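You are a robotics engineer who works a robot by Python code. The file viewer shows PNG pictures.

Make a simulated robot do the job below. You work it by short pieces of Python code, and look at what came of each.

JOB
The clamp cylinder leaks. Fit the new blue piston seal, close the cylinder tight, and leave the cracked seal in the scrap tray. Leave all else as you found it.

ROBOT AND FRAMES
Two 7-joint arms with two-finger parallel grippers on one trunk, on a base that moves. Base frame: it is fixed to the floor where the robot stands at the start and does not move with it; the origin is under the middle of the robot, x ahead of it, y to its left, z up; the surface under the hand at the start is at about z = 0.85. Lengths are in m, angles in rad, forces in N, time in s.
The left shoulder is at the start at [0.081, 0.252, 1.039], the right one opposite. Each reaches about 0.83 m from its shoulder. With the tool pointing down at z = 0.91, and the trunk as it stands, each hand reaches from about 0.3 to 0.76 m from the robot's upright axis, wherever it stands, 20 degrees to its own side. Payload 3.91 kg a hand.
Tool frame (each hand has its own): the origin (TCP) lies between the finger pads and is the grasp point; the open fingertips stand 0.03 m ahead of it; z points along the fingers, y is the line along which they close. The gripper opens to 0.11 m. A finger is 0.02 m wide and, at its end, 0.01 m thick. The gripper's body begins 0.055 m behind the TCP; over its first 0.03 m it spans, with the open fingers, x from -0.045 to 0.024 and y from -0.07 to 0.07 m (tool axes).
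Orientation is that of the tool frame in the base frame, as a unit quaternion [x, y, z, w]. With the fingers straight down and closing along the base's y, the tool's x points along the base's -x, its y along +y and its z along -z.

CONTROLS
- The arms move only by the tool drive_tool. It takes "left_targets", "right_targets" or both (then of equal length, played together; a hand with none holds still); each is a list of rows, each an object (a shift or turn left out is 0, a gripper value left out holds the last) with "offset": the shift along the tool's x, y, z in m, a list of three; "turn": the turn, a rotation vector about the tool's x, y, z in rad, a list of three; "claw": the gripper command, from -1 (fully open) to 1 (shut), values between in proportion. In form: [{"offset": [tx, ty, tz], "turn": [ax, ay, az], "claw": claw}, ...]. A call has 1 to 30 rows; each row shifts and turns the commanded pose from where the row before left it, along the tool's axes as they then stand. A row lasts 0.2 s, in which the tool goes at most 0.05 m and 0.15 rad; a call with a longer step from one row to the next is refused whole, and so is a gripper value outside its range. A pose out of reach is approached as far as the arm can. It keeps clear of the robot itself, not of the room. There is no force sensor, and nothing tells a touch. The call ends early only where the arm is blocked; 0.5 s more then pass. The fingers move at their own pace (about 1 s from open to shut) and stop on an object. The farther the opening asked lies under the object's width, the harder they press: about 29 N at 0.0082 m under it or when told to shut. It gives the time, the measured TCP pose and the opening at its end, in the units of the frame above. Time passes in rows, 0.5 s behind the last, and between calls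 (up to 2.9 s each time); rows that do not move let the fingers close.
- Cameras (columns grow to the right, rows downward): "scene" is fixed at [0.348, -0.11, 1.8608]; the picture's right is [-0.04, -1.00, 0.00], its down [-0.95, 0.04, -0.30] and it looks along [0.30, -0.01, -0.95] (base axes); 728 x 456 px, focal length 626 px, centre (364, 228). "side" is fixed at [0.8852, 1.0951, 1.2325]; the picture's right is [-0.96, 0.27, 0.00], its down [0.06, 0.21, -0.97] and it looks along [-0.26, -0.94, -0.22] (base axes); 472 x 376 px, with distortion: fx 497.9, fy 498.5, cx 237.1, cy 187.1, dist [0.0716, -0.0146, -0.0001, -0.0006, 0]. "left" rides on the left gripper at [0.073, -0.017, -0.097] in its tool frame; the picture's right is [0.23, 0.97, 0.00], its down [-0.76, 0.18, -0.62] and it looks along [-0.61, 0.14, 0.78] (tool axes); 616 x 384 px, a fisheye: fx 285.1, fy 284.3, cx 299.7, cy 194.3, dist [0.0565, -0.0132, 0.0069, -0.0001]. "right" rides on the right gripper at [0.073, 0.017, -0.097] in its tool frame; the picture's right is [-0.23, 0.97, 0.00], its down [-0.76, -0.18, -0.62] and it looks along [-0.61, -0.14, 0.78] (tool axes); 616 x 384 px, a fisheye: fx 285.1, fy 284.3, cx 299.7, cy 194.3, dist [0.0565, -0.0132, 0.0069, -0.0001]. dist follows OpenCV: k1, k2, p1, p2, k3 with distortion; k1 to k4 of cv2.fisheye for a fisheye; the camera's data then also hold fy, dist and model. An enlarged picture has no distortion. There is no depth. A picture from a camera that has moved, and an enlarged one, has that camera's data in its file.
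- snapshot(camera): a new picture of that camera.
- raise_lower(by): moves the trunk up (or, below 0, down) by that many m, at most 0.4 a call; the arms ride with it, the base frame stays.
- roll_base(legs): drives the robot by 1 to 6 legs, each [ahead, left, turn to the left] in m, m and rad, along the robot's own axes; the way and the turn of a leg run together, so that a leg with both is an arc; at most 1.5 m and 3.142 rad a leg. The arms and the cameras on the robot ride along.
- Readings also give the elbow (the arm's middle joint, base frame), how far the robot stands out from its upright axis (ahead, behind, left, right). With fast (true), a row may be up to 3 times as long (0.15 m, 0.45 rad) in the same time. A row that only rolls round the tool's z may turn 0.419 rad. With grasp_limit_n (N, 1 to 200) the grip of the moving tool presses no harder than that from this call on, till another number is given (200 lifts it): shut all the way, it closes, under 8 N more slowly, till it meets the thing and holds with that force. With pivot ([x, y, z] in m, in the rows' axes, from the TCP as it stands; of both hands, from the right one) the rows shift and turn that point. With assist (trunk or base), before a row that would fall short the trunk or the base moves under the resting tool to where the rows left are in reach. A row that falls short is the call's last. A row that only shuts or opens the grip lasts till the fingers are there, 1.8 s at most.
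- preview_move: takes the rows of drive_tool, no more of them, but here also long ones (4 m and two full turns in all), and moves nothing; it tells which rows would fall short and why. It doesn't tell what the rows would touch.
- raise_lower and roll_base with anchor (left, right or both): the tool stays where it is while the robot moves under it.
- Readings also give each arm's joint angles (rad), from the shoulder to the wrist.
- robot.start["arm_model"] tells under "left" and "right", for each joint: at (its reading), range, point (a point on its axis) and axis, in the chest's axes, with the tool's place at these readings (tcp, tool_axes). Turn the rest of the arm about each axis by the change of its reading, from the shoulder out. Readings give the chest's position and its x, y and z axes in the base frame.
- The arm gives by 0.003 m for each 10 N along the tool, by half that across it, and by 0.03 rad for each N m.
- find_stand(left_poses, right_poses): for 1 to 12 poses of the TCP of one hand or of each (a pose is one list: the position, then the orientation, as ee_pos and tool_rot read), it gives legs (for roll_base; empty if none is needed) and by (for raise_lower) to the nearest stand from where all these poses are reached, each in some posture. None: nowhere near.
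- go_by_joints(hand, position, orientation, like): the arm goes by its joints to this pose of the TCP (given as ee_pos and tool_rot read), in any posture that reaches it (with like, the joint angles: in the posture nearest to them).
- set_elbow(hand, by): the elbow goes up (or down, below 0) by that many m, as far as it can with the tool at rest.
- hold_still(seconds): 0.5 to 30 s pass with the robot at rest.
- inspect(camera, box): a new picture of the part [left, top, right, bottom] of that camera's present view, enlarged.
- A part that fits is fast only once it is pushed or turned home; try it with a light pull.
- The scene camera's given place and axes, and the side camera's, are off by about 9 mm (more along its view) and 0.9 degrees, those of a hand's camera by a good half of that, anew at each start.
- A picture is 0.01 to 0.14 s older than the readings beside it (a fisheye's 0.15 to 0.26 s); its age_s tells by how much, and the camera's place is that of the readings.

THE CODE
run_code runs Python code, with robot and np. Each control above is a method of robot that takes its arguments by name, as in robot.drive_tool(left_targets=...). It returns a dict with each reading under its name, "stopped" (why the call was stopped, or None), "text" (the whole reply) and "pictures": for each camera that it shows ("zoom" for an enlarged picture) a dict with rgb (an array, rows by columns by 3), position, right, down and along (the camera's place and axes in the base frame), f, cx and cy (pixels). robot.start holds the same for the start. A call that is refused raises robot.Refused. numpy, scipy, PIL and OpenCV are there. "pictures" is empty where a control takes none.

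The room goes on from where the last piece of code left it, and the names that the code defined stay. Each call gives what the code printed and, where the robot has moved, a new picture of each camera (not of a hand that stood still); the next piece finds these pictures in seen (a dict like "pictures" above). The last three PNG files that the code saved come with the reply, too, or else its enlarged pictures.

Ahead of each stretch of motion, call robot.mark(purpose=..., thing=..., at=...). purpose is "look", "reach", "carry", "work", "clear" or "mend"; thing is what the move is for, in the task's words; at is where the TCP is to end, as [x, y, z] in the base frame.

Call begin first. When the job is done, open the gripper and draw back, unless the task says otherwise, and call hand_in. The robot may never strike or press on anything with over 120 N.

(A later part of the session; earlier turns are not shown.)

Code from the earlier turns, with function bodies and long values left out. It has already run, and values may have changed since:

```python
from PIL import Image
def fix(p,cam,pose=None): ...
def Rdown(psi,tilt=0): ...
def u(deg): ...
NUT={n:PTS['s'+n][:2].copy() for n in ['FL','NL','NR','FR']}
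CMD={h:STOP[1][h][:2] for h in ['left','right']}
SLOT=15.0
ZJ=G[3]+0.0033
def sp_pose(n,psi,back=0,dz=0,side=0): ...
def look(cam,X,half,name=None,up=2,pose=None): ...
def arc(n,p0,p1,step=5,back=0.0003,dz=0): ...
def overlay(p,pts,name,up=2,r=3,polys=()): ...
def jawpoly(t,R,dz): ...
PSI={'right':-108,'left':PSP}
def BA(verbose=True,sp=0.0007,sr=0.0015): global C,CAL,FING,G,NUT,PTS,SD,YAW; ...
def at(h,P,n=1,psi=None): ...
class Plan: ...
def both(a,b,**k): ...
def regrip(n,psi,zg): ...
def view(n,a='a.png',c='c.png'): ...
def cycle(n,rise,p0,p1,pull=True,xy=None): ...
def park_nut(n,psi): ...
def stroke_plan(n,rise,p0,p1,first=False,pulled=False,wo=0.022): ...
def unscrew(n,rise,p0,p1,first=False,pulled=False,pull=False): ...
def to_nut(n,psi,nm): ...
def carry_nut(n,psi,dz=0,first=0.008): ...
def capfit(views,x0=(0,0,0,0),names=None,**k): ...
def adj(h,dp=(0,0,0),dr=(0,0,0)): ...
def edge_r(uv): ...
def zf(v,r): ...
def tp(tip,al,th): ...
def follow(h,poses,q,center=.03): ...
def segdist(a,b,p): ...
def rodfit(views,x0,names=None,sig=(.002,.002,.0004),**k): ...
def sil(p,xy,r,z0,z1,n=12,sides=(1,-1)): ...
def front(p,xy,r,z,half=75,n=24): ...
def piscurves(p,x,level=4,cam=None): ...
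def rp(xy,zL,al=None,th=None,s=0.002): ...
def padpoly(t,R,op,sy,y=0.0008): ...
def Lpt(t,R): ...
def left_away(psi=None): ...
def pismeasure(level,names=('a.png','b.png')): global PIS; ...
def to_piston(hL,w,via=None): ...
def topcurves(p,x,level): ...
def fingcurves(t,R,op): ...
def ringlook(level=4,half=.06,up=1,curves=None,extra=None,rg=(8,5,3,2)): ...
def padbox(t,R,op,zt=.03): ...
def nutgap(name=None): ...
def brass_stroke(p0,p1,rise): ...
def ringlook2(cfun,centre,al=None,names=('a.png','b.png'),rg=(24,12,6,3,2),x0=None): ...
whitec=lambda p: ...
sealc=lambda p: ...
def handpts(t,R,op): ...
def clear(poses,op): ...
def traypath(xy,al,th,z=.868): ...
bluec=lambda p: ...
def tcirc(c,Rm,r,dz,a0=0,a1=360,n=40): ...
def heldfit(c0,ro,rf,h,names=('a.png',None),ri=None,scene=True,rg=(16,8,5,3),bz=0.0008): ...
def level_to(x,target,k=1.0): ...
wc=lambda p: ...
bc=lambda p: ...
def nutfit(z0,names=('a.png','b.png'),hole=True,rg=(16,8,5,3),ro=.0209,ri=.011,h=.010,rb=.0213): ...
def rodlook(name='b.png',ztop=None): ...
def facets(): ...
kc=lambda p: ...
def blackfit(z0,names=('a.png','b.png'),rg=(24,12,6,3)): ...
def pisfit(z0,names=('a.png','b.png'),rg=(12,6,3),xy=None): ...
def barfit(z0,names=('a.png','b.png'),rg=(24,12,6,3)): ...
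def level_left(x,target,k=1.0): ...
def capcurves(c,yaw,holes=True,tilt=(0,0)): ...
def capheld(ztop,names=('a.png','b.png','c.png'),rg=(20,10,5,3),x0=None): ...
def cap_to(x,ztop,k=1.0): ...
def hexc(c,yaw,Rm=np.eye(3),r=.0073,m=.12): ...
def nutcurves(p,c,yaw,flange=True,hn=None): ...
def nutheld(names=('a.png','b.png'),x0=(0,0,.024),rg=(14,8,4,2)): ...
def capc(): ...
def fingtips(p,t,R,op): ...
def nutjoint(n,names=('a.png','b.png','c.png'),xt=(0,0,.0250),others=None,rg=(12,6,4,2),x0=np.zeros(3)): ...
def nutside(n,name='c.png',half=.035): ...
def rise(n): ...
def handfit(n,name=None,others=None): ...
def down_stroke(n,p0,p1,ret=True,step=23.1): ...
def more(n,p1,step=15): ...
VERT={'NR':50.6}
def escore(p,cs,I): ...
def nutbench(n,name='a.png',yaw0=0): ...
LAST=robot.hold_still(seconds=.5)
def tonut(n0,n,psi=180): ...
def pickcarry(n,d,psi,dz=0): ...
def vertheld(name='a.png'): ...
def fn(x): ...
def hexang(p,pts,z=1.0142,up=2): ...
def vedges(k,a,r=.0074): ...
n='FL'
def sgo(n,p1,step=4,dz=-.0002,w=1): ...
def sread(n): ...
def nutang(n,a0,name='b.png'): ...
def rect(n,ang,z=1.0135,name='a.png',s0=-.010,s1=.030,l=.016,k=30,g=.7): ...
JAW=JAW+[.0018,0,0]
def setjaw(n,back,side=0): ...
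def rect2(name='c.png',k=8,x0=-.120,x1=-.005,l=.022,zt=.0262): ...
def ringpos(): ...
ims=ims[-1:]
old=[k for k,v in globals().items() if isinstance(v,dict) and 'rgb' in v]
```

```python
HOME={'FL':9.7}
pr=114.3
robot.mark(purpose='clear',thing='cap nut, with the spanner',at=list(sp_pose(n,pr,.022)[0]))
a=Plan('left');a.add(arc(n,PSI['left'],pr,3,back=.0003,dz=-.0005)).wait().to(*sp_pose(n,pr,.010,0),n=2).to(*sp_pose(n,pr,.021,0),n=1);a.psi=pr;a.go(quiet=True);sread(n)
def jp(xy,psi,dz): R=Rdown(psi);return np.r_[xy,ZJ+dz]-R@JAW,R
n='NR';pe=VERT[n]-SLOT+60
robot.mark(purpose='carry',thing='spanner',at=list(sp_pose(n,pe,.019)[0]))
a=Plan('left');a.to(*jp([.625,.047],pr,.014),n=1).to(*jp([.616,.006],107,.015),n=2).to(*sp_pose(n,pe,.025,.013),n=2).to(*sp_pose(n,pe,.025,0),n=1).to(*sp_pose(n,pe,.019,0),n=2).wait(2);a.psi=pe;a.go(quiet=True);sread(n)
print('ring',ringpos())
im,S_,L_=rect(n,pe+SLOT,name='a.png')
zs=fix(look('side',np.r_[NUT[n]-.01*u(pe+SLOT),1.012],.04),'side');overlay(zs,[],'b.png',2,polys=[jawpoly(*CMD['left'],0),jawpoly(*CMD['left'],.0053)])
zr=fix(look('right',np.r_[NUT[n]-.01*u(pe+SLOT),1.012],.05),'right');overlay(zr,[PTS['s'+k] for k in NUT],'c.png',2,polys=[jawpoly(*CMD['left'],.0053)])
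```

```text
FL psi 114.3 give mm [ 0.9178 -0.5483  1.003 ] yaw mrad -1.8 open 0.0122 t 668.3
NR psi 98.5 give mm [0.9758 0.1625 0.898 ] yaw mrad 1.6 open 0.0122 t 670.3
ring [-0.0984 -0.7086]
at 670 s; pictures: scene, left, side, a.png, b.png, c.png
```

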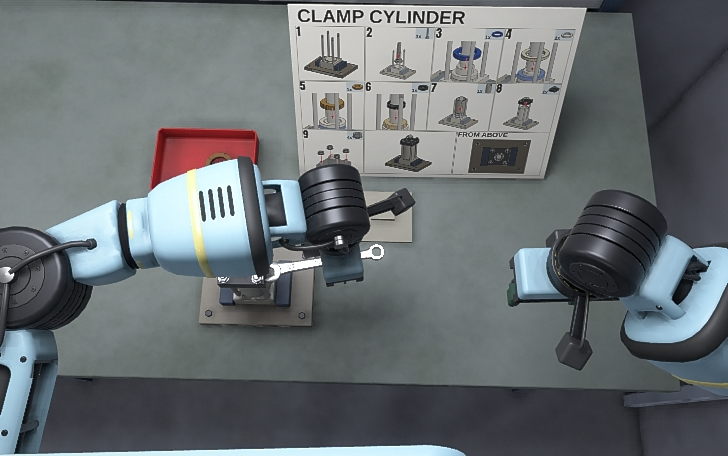

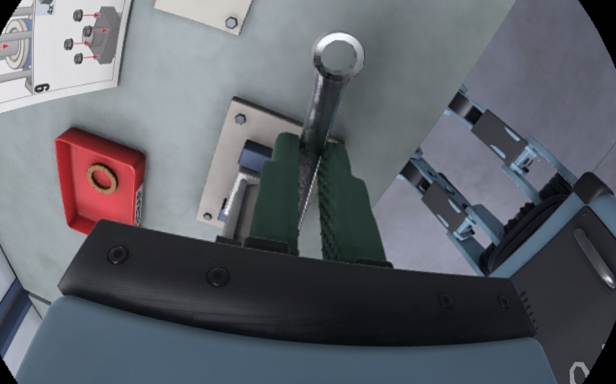

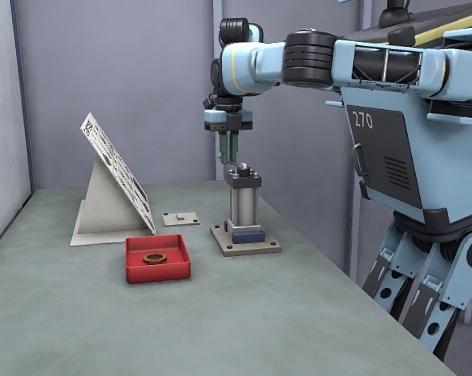

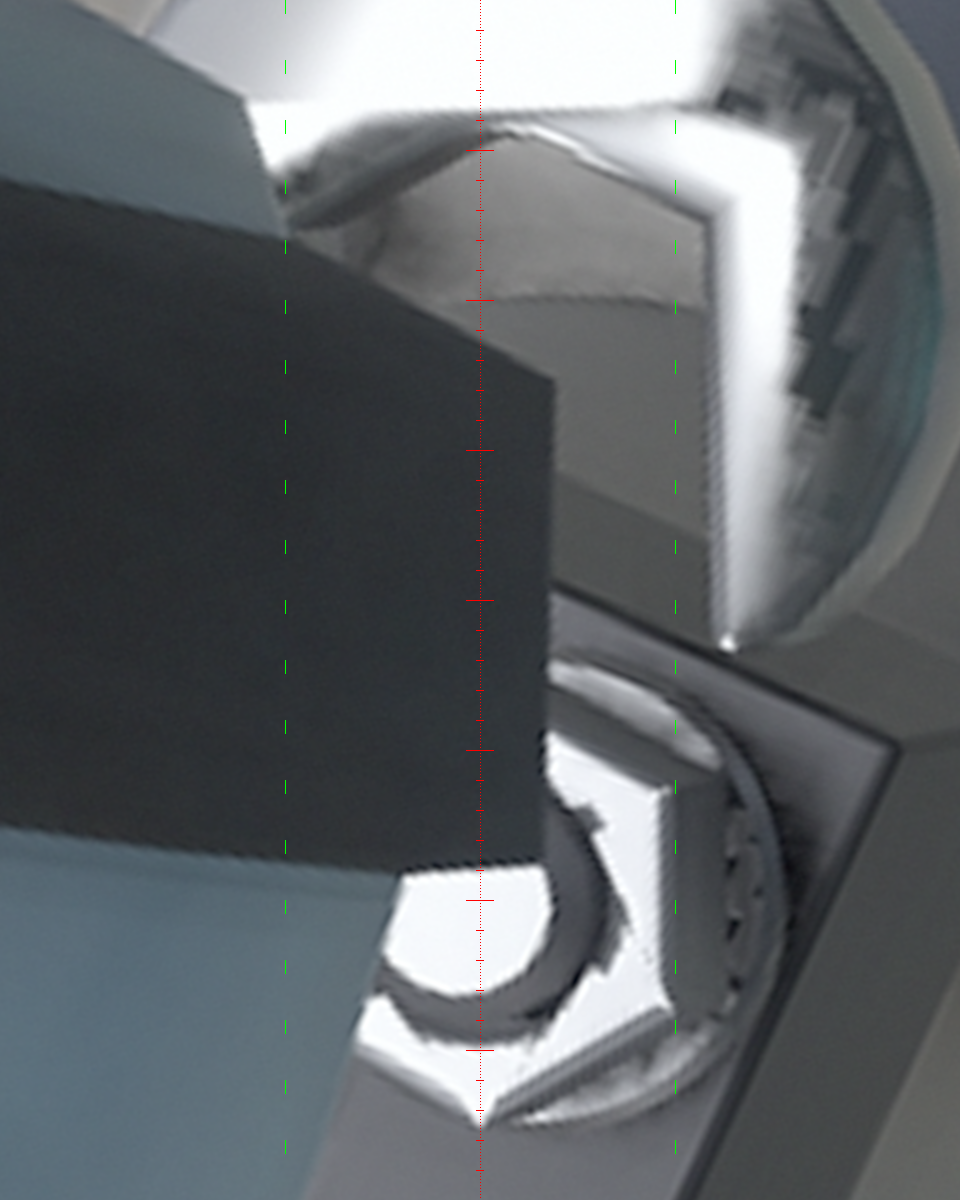

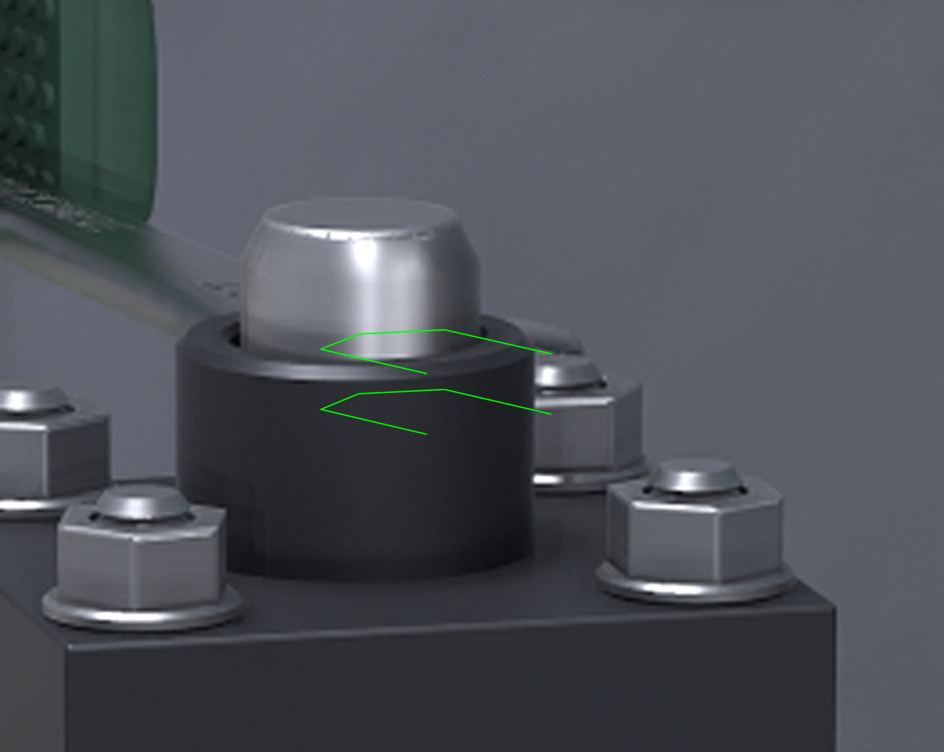

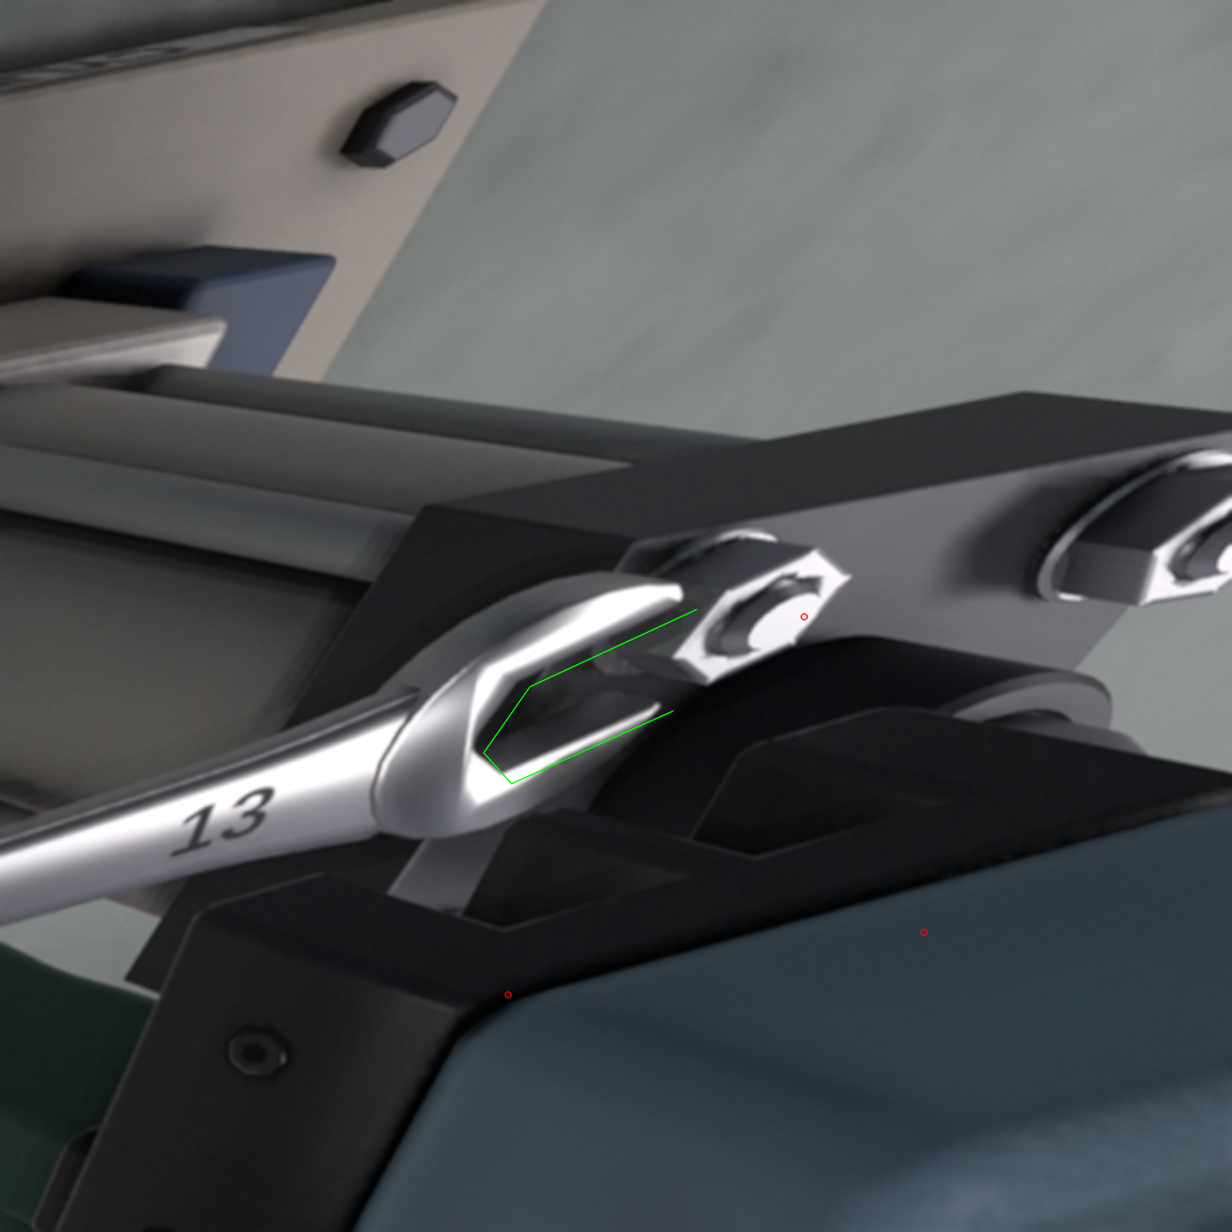

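```python
setjaw(n,.0188,.00145);adj('left',(0,0,1.0))
robot.mark(purpose='work',thing='cap nut, with the spanner',at=list(sp_pose(n,pe)[0]))
a=Plan('left');a.to(*sp_pose(n,pe,.0172,-.0004),n=1).to(*sp_pose(n,pe,.015,-.0005),n=1).wait(1);a.go(quiet=True);sread(n)
im,S_,L_=rect(n,pe+SLOT,name='a.png')
```

```text
adj [-1.4095 -0.3948]
NR psi 98.5 give mm [ 0.0744 -1.596   1.7567] yaw mrad 1.7 open 0.0122 t 671.0
at 671 s; pictures: scene, left, side, a.png
```

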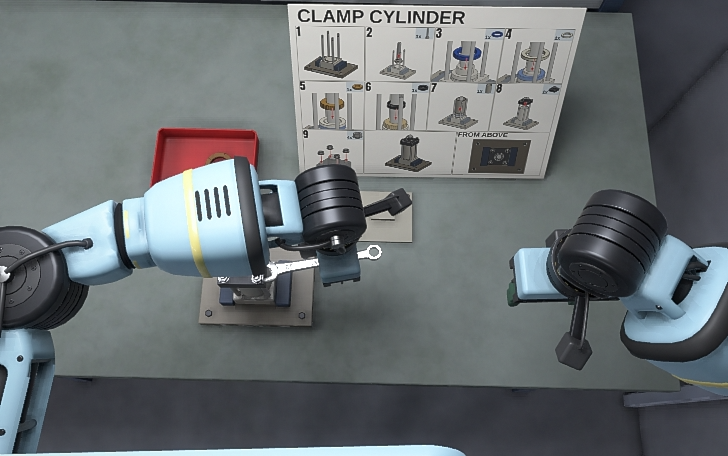

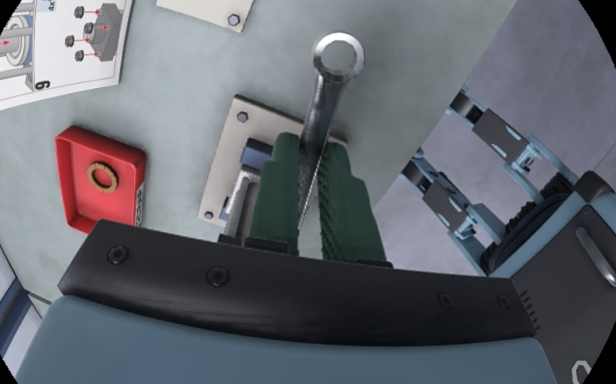

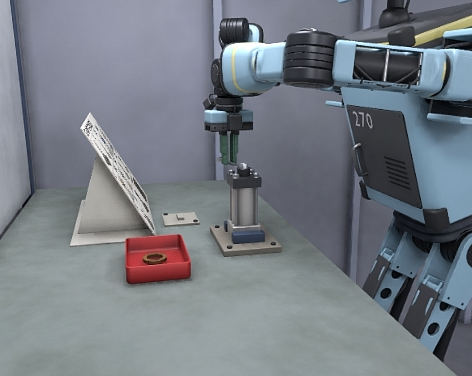

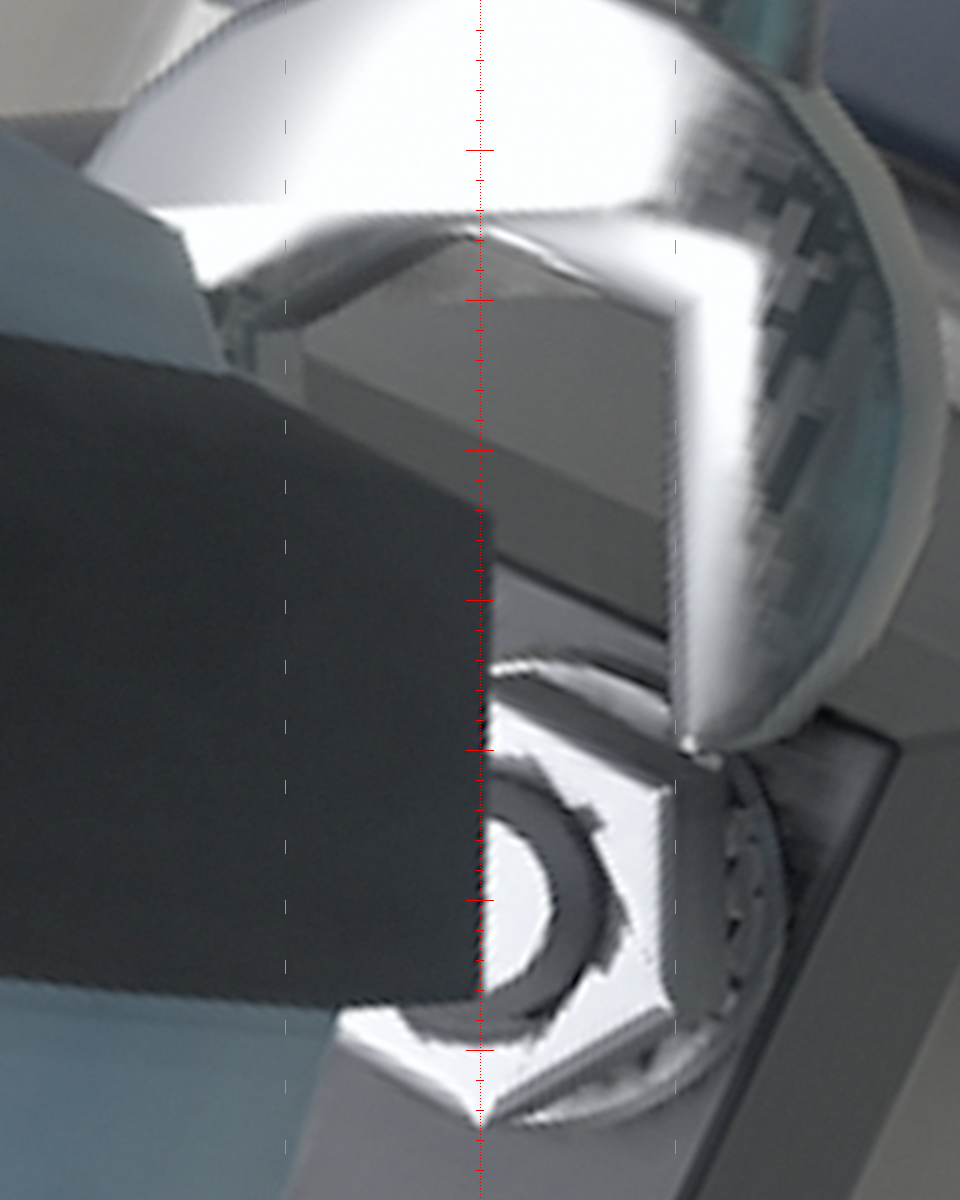

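```python
def slide_on(n,pe):
    a=Plan('left');a.to(*sp_pose(n,pe,.009,-.0005),n=3);a.go(quiet=True);e,y=sread(n)
    assert e[0]<3.2,'caught'
    a=Plan('left');a.to(*sp_pose(n,pe,.0003,-.0005),n=2);a.go(quiet=True);e,y=sread(n)
    assert e[0]<3.2,'caught'
    return e,y
def tighten(n,p1,pmin):
    e,y=sgo(n,p1,4,dz=-.0005,w=1);rg=ringpos();print('  ring',rg);ims=[rect2()]
    while not (e[1]<-5.6 or y>26 or LAST['left_opening']>.0127 or rg[1]<-2.05) and PSI['left']>pmin:
        e,y=sgo(n,PSI['left']-2.5,2.6,dz=-.0005,w=1);rg=ringpos();print('  ring',rg);ims.append(rect2())
    Image.fromarray(np.vstack(ims[-4:])).save('c.png')
slide_on(n,pe)
im,S_,L_=rect(n,PSI['left']+SLOT,name='a.png',s0=-.014,s1=.02)
tighten(n,57,42)
im,S_,L_=rect(n,PSI['left']+SLOT,name='b.png',s0=-.014,s1=.02)
```

```text
NR psi 98.5 give mm [ 0.7037 -1.8322  1.8644] yaw mrad 1.7 open 0.0122 t 671.9
NR psi 98.5 give mm [ 0.812  -0.5862  0.4235] yaw mrad 4.5 open 0.0122 t 672.6
NR psi 57.0 give mm [ 0.96   -3.4623  1.3821] yaw mrad 13.1 open 0.0125 t 675.4
  ring [ 0.0887 -2.4029]
at 675 s; pictures: scene, left, side, a.png, c.png, b.png
```

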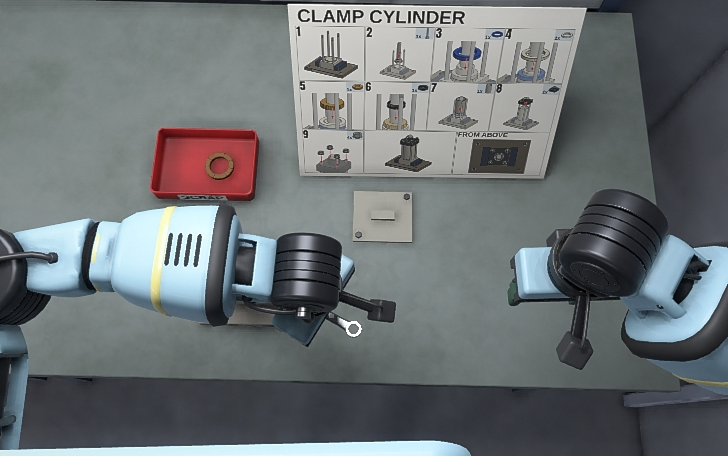

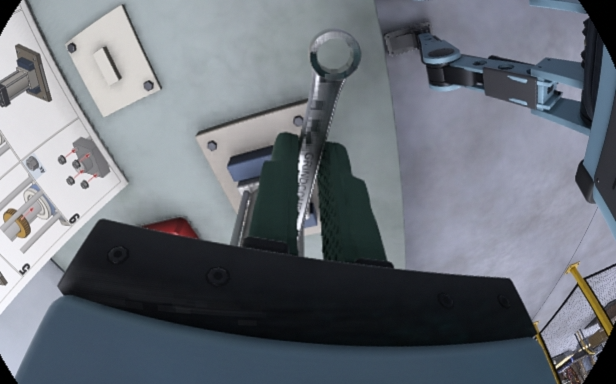

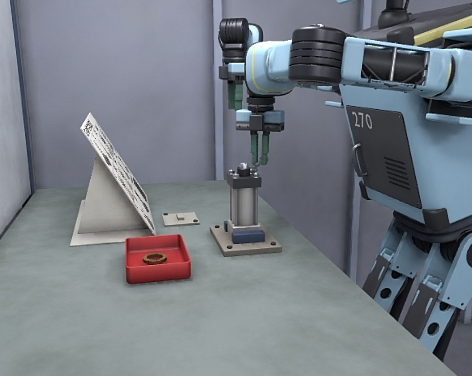

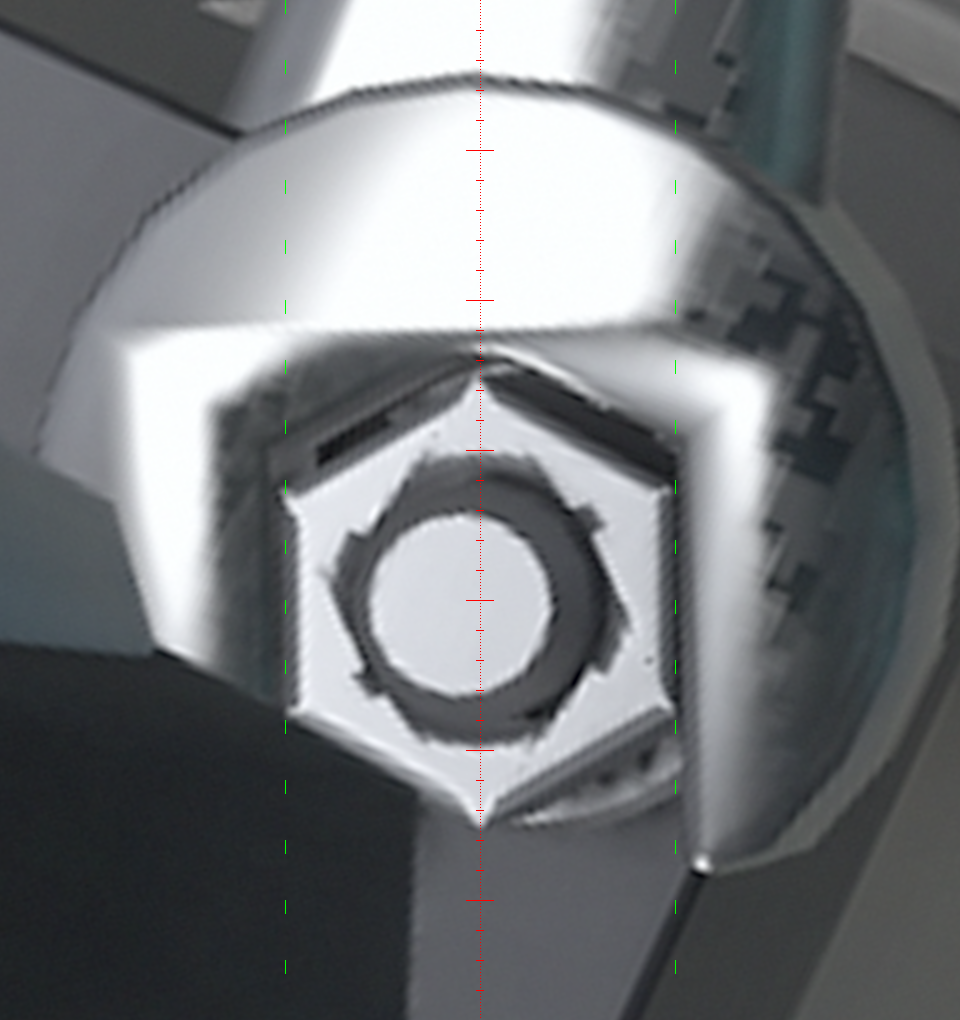

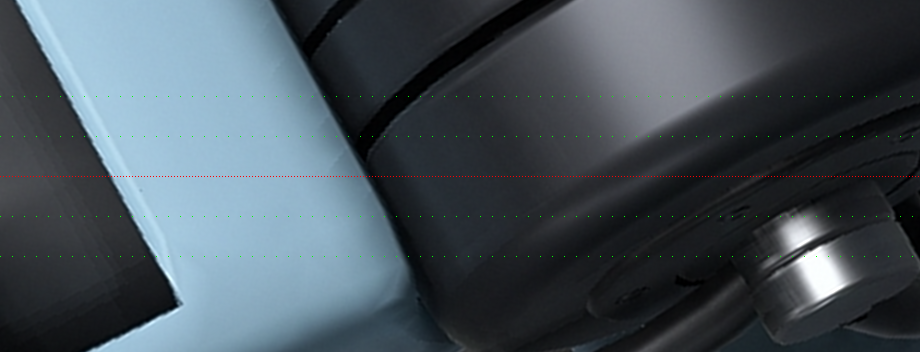

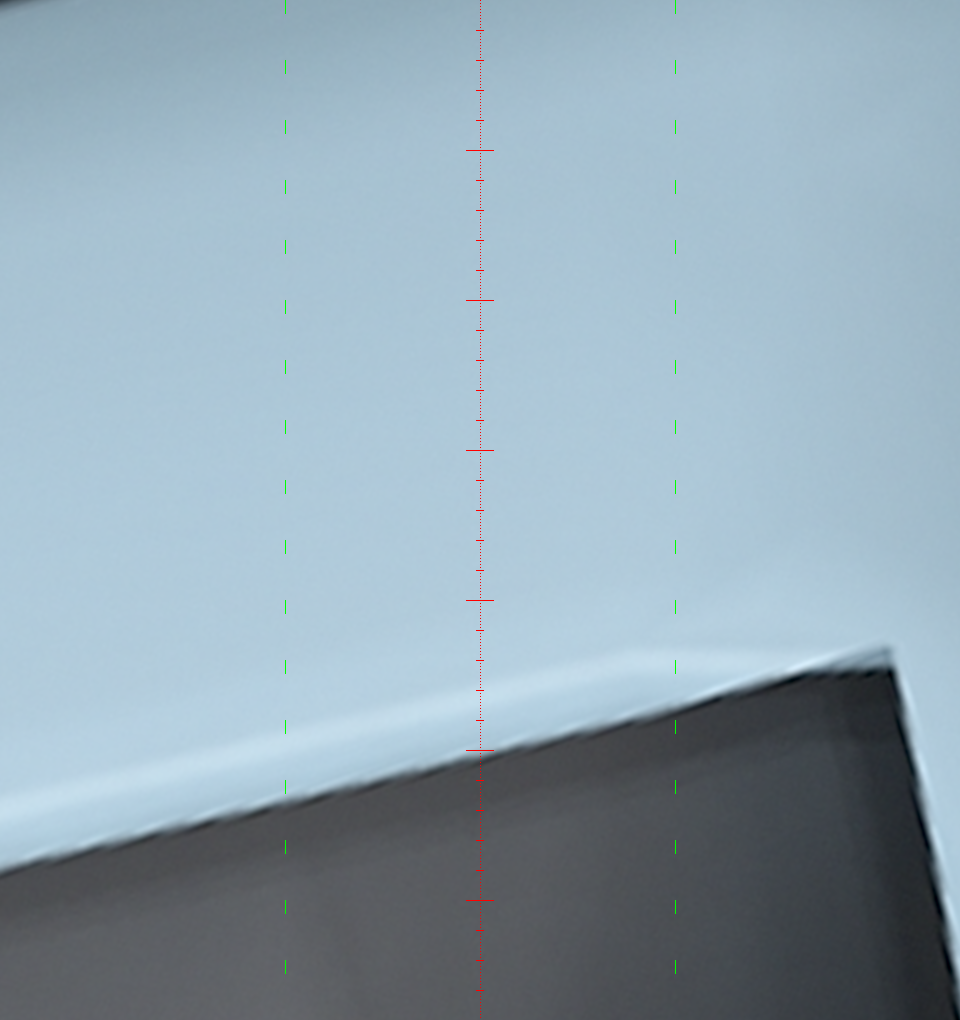

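```python
def sview(n,half=.03):
    zs=fix(look('side',np.r_[NUT[n],1.016],half),'side');return zs['rgb']
ims=[sview(n)];rg0=ringpos()
for p1 in (54.5,52,49.5):
    e,y=sgo(n,p1,2.6,dz=-.0005,w=1);rg=ringpos();print('  ring',rg);ims.append(sview(n))
    if e[1]<-6 or y>27 or LAST['left_opening']>.0130: break
Image.fromarray(np.hstack([ims[0],ims[-1]])).resize((1888,752),Image.BICUBIC).save('c.png')
zr=fix(look('right',np.r_[NUT[n],1.012],.05),'right');overlay(zr,[PTS['s'+k] for k in NUT],'b.png',2,polys=[jawpoly(*CMD['left'],.0053)])
```

```text
NR psi 54.5 give mm [-0.1144 -4.4642  0.4438] yaw mrad 15.4 open 0.0125 t 676.0
  ring [ 0.0707 -2.4083]
NR psi 52.0 give mm [ 1.2879 -5.3423  1.4183] yaw mrad 16.8 open 0.0125 t 676.6
  ring [ 0.0825 -2.5003]
NR psi 49.5 give mm [ 0.4555 -4.5072  1.3307] yaw mrad 15.7 open 0.0125 t 677.1
  ring [ 0.1127 -2.4712]
at 677 s; pictures: scene, left, side, c.png, b.png
```

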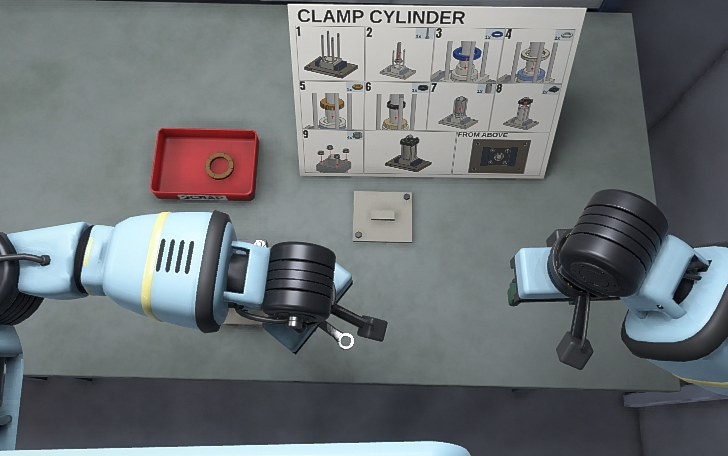

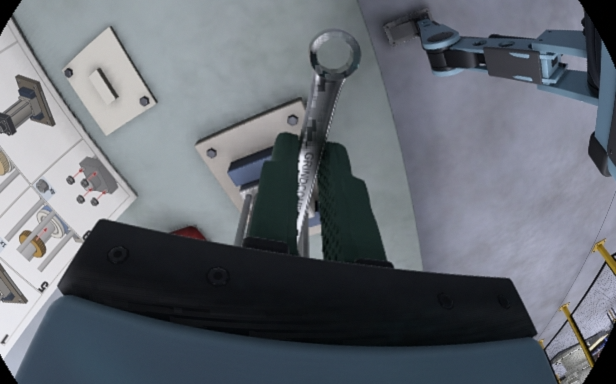

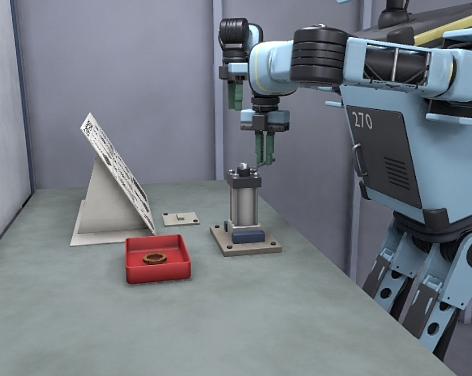

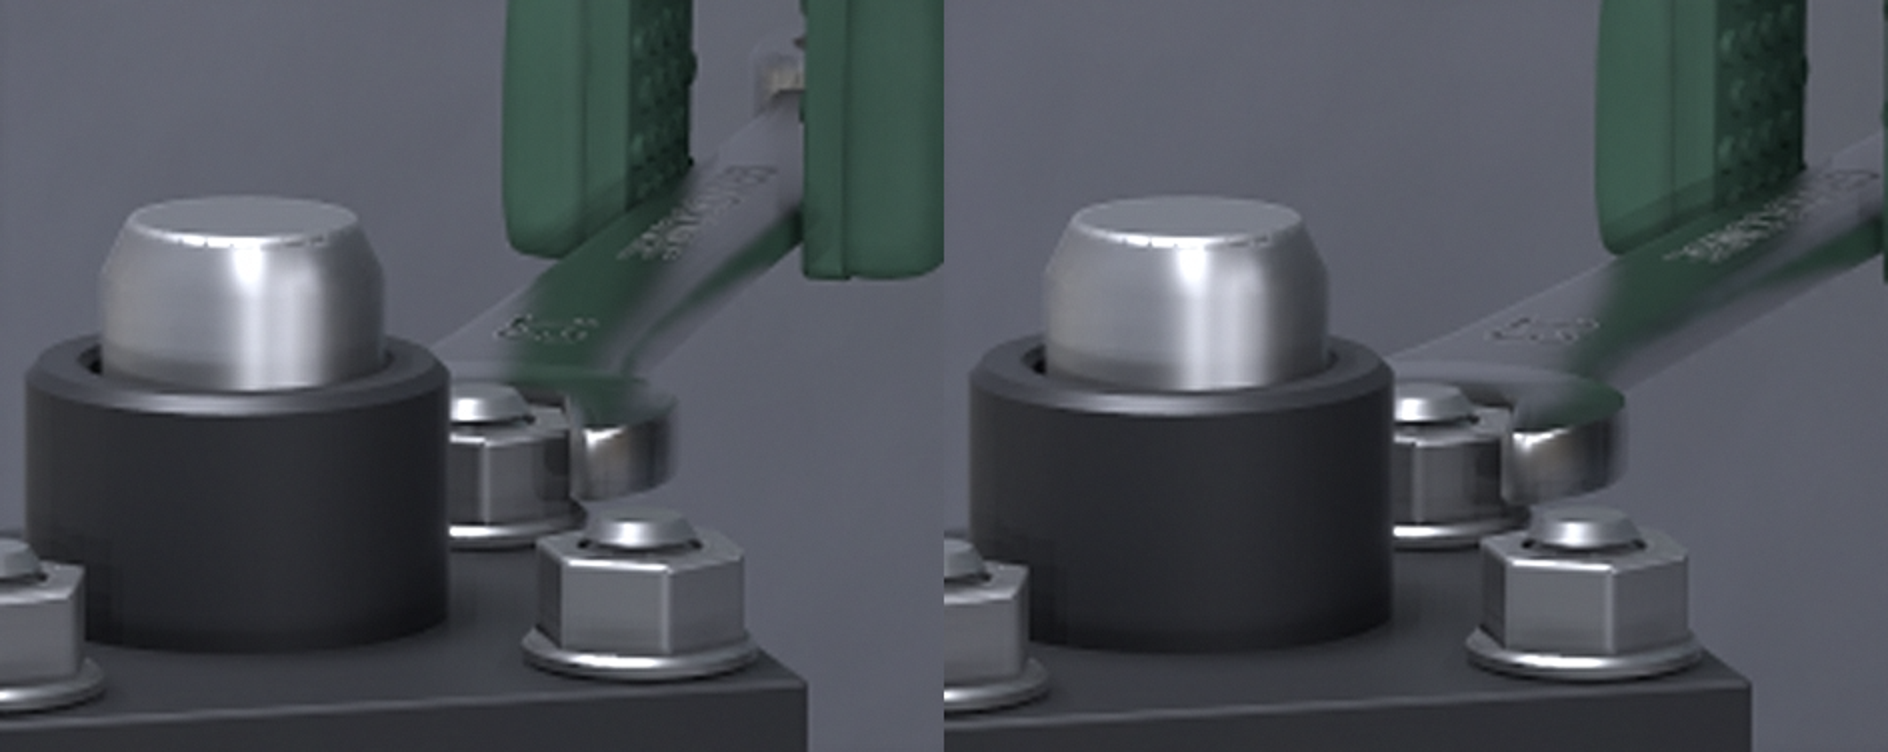

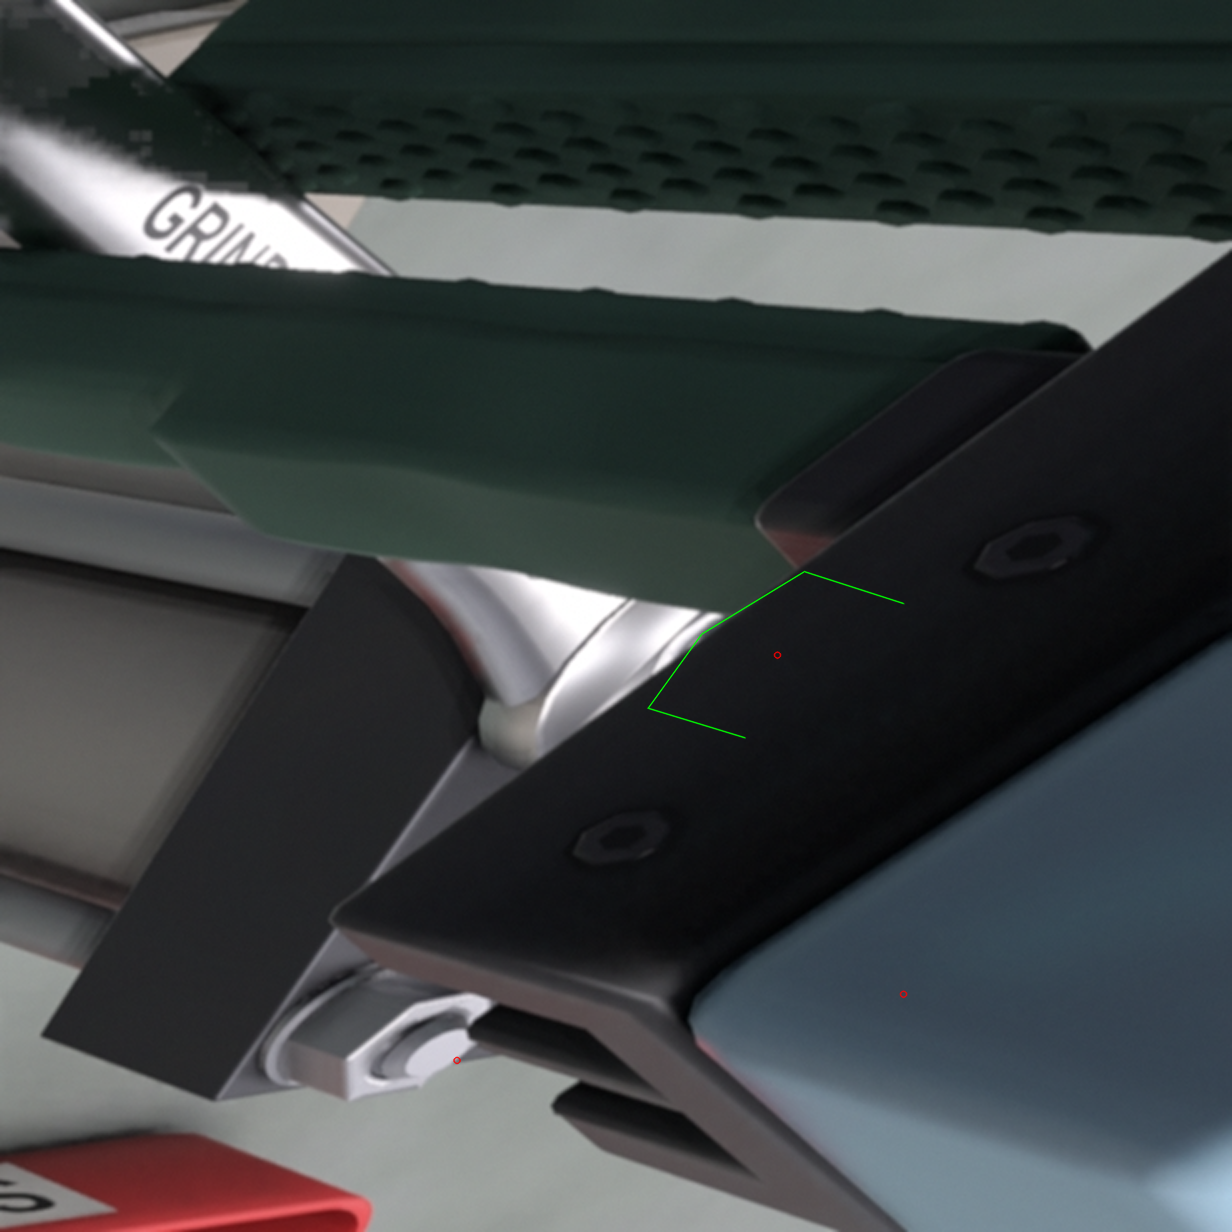

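```python
ims=[ims[-1]]
for p1 in (47,44.5,42):
    e,y=sgo(n,p1,2.6,dz=-.0005,w=1);rg=ringpos();print('  ring',rg);ims.append(sview(n))
    if e[1]<-6.5 or y>25 or LAST['left_opening']>.0129: break
Image.fromarray(np.vstack([i[170:290,150:400] for i in ims])).resize((1000,480*len(ims)),Image.BICUBIC).save('c.png')
```

```text
NR psi 47.0 give mm [ 0.5522 -5.0707  1.4743] yaw mrad 17.2 open 0.0125 t 677.7
  ring [ 0.1841 -2.5691]
NR psi 44.5 give mm [ 0.3694 -5.6197  1.2477] yaw mrad 20.7 open 0.0125 t 678.1
  ring [ 0.0994 -2.5703]
NR psi 42.0 give mm [ 0.922  -5.4481  1.1147] yaw mrad 18.8 open 0.0126 t 678.6
  ring [ 0.1427 -2.7139]
at 679 s; pictures: scene, left, side, c.png
```

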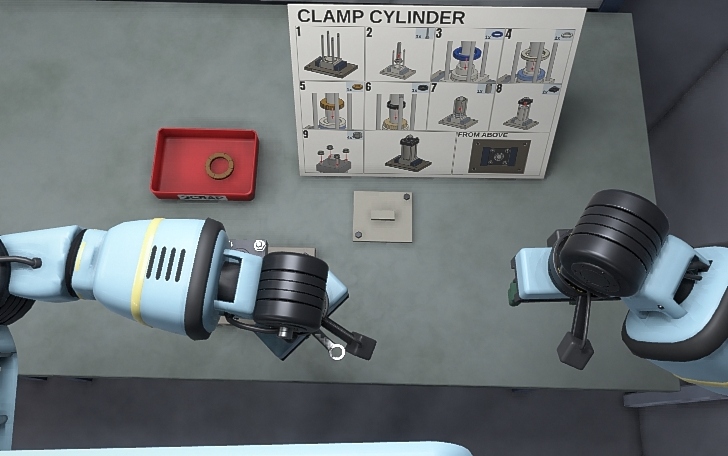

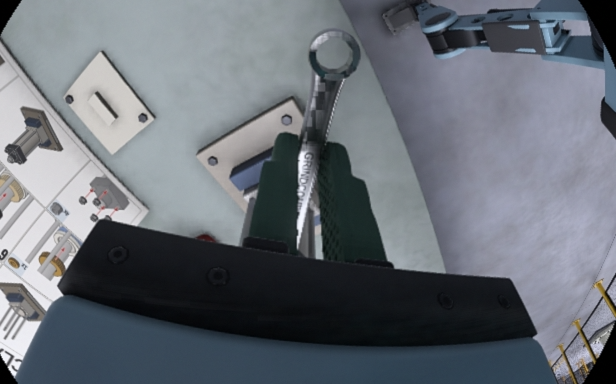

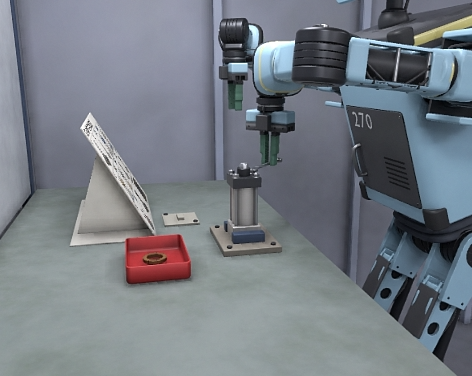

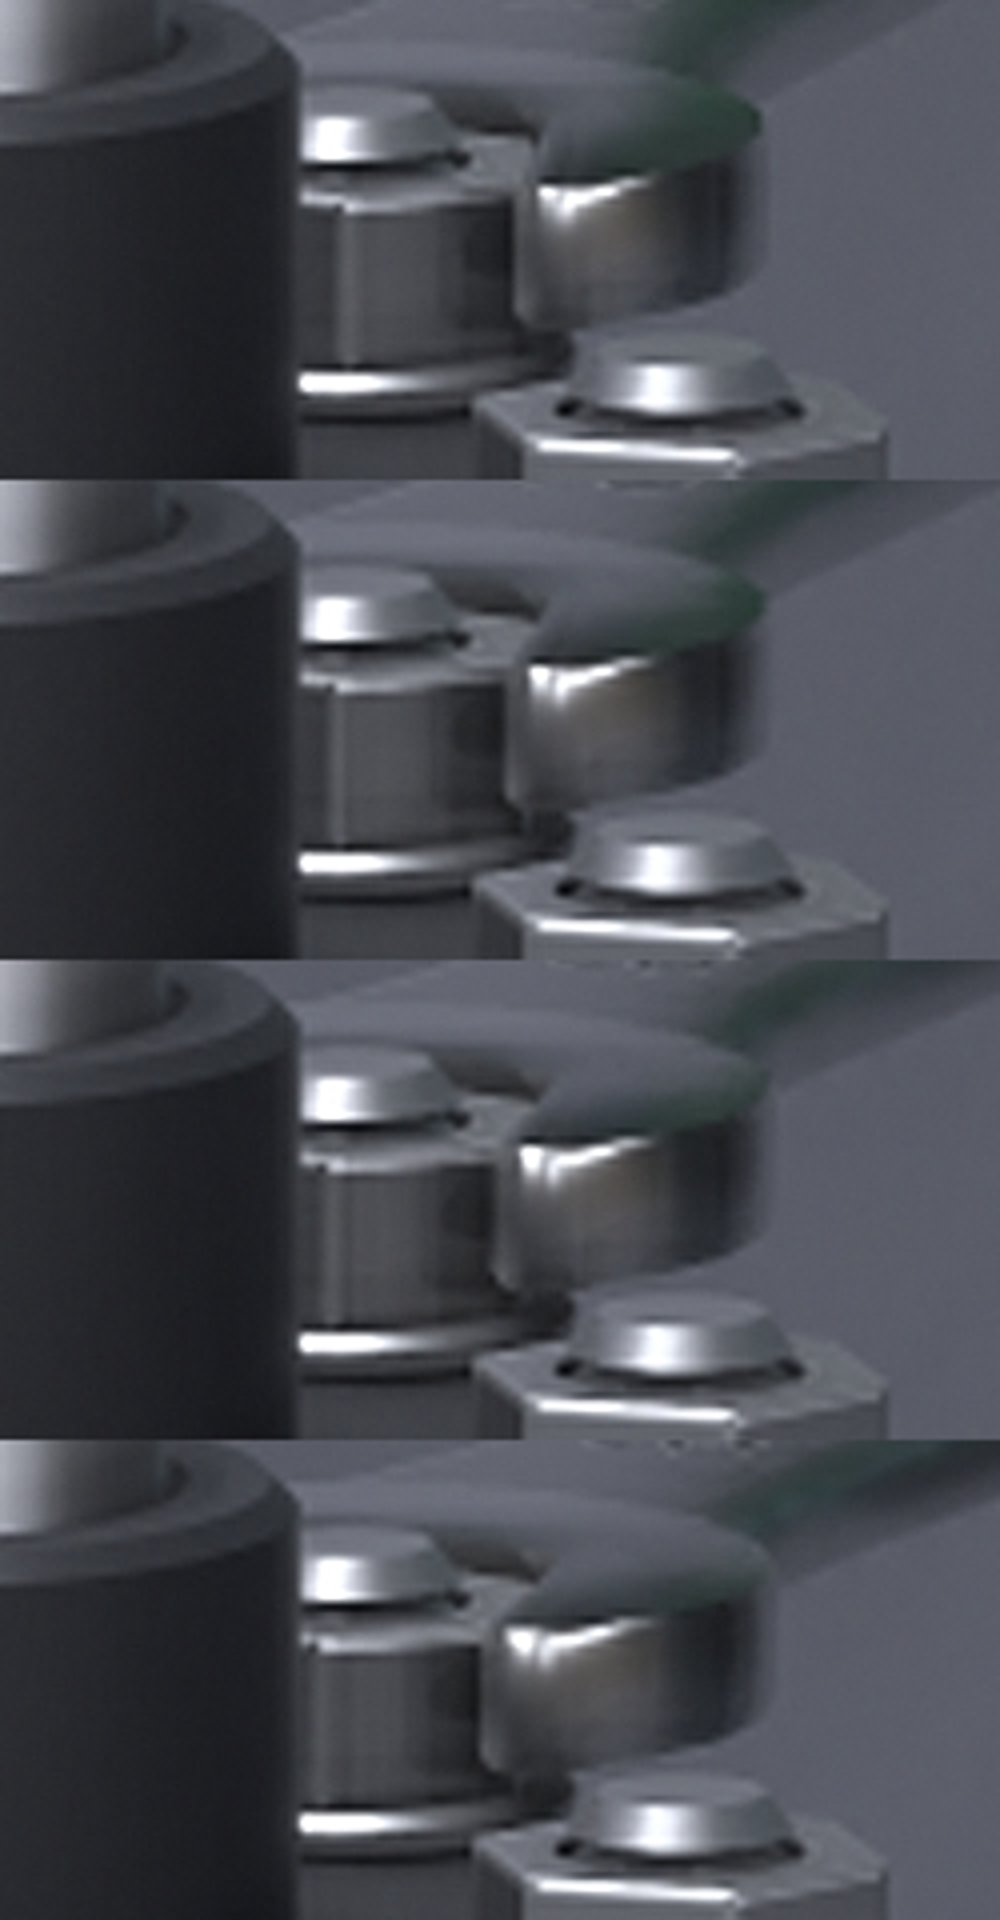

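```python
ims=[ims[-1]]
for p1 in (39.5,37,34.5):
    e,y=sgo(n,p1,2.6,dz=-.0005,w=1);rg=ringpos();print('  ring',rg);ims.append(sview(n))
    if e[1]<-7 or y>26 or LAST['left_opening']>.0129: break
Image.fromarray(np.vstack([i[170:290,150:400] for i in ims])).resize((1000,480*len(ims)),Image.BICUBIC).save('c.png')
```

```text
NR psi 39.5 give mm [-0.1418 -4.6844  0.6251] yaw mrad 21.8 open 0.0126 t 679.1
  ring [ 0.299  -2.7357]
NR psi 37.0 give mm [ 0.7079 -5.579   1.1421] yaw mrad 18.4 open 0.0128 t 679.6
  ring [ 0.2341 -2.9679]
NR psi 34.5 give mm [-0.5148 -5.5532  0.1584] yaw mrad 16.0 open 0.0128 t 680.1
  ring [ 0.2917 -3.3263]
at 680 s; pictures: scene, left, side, c.png
```

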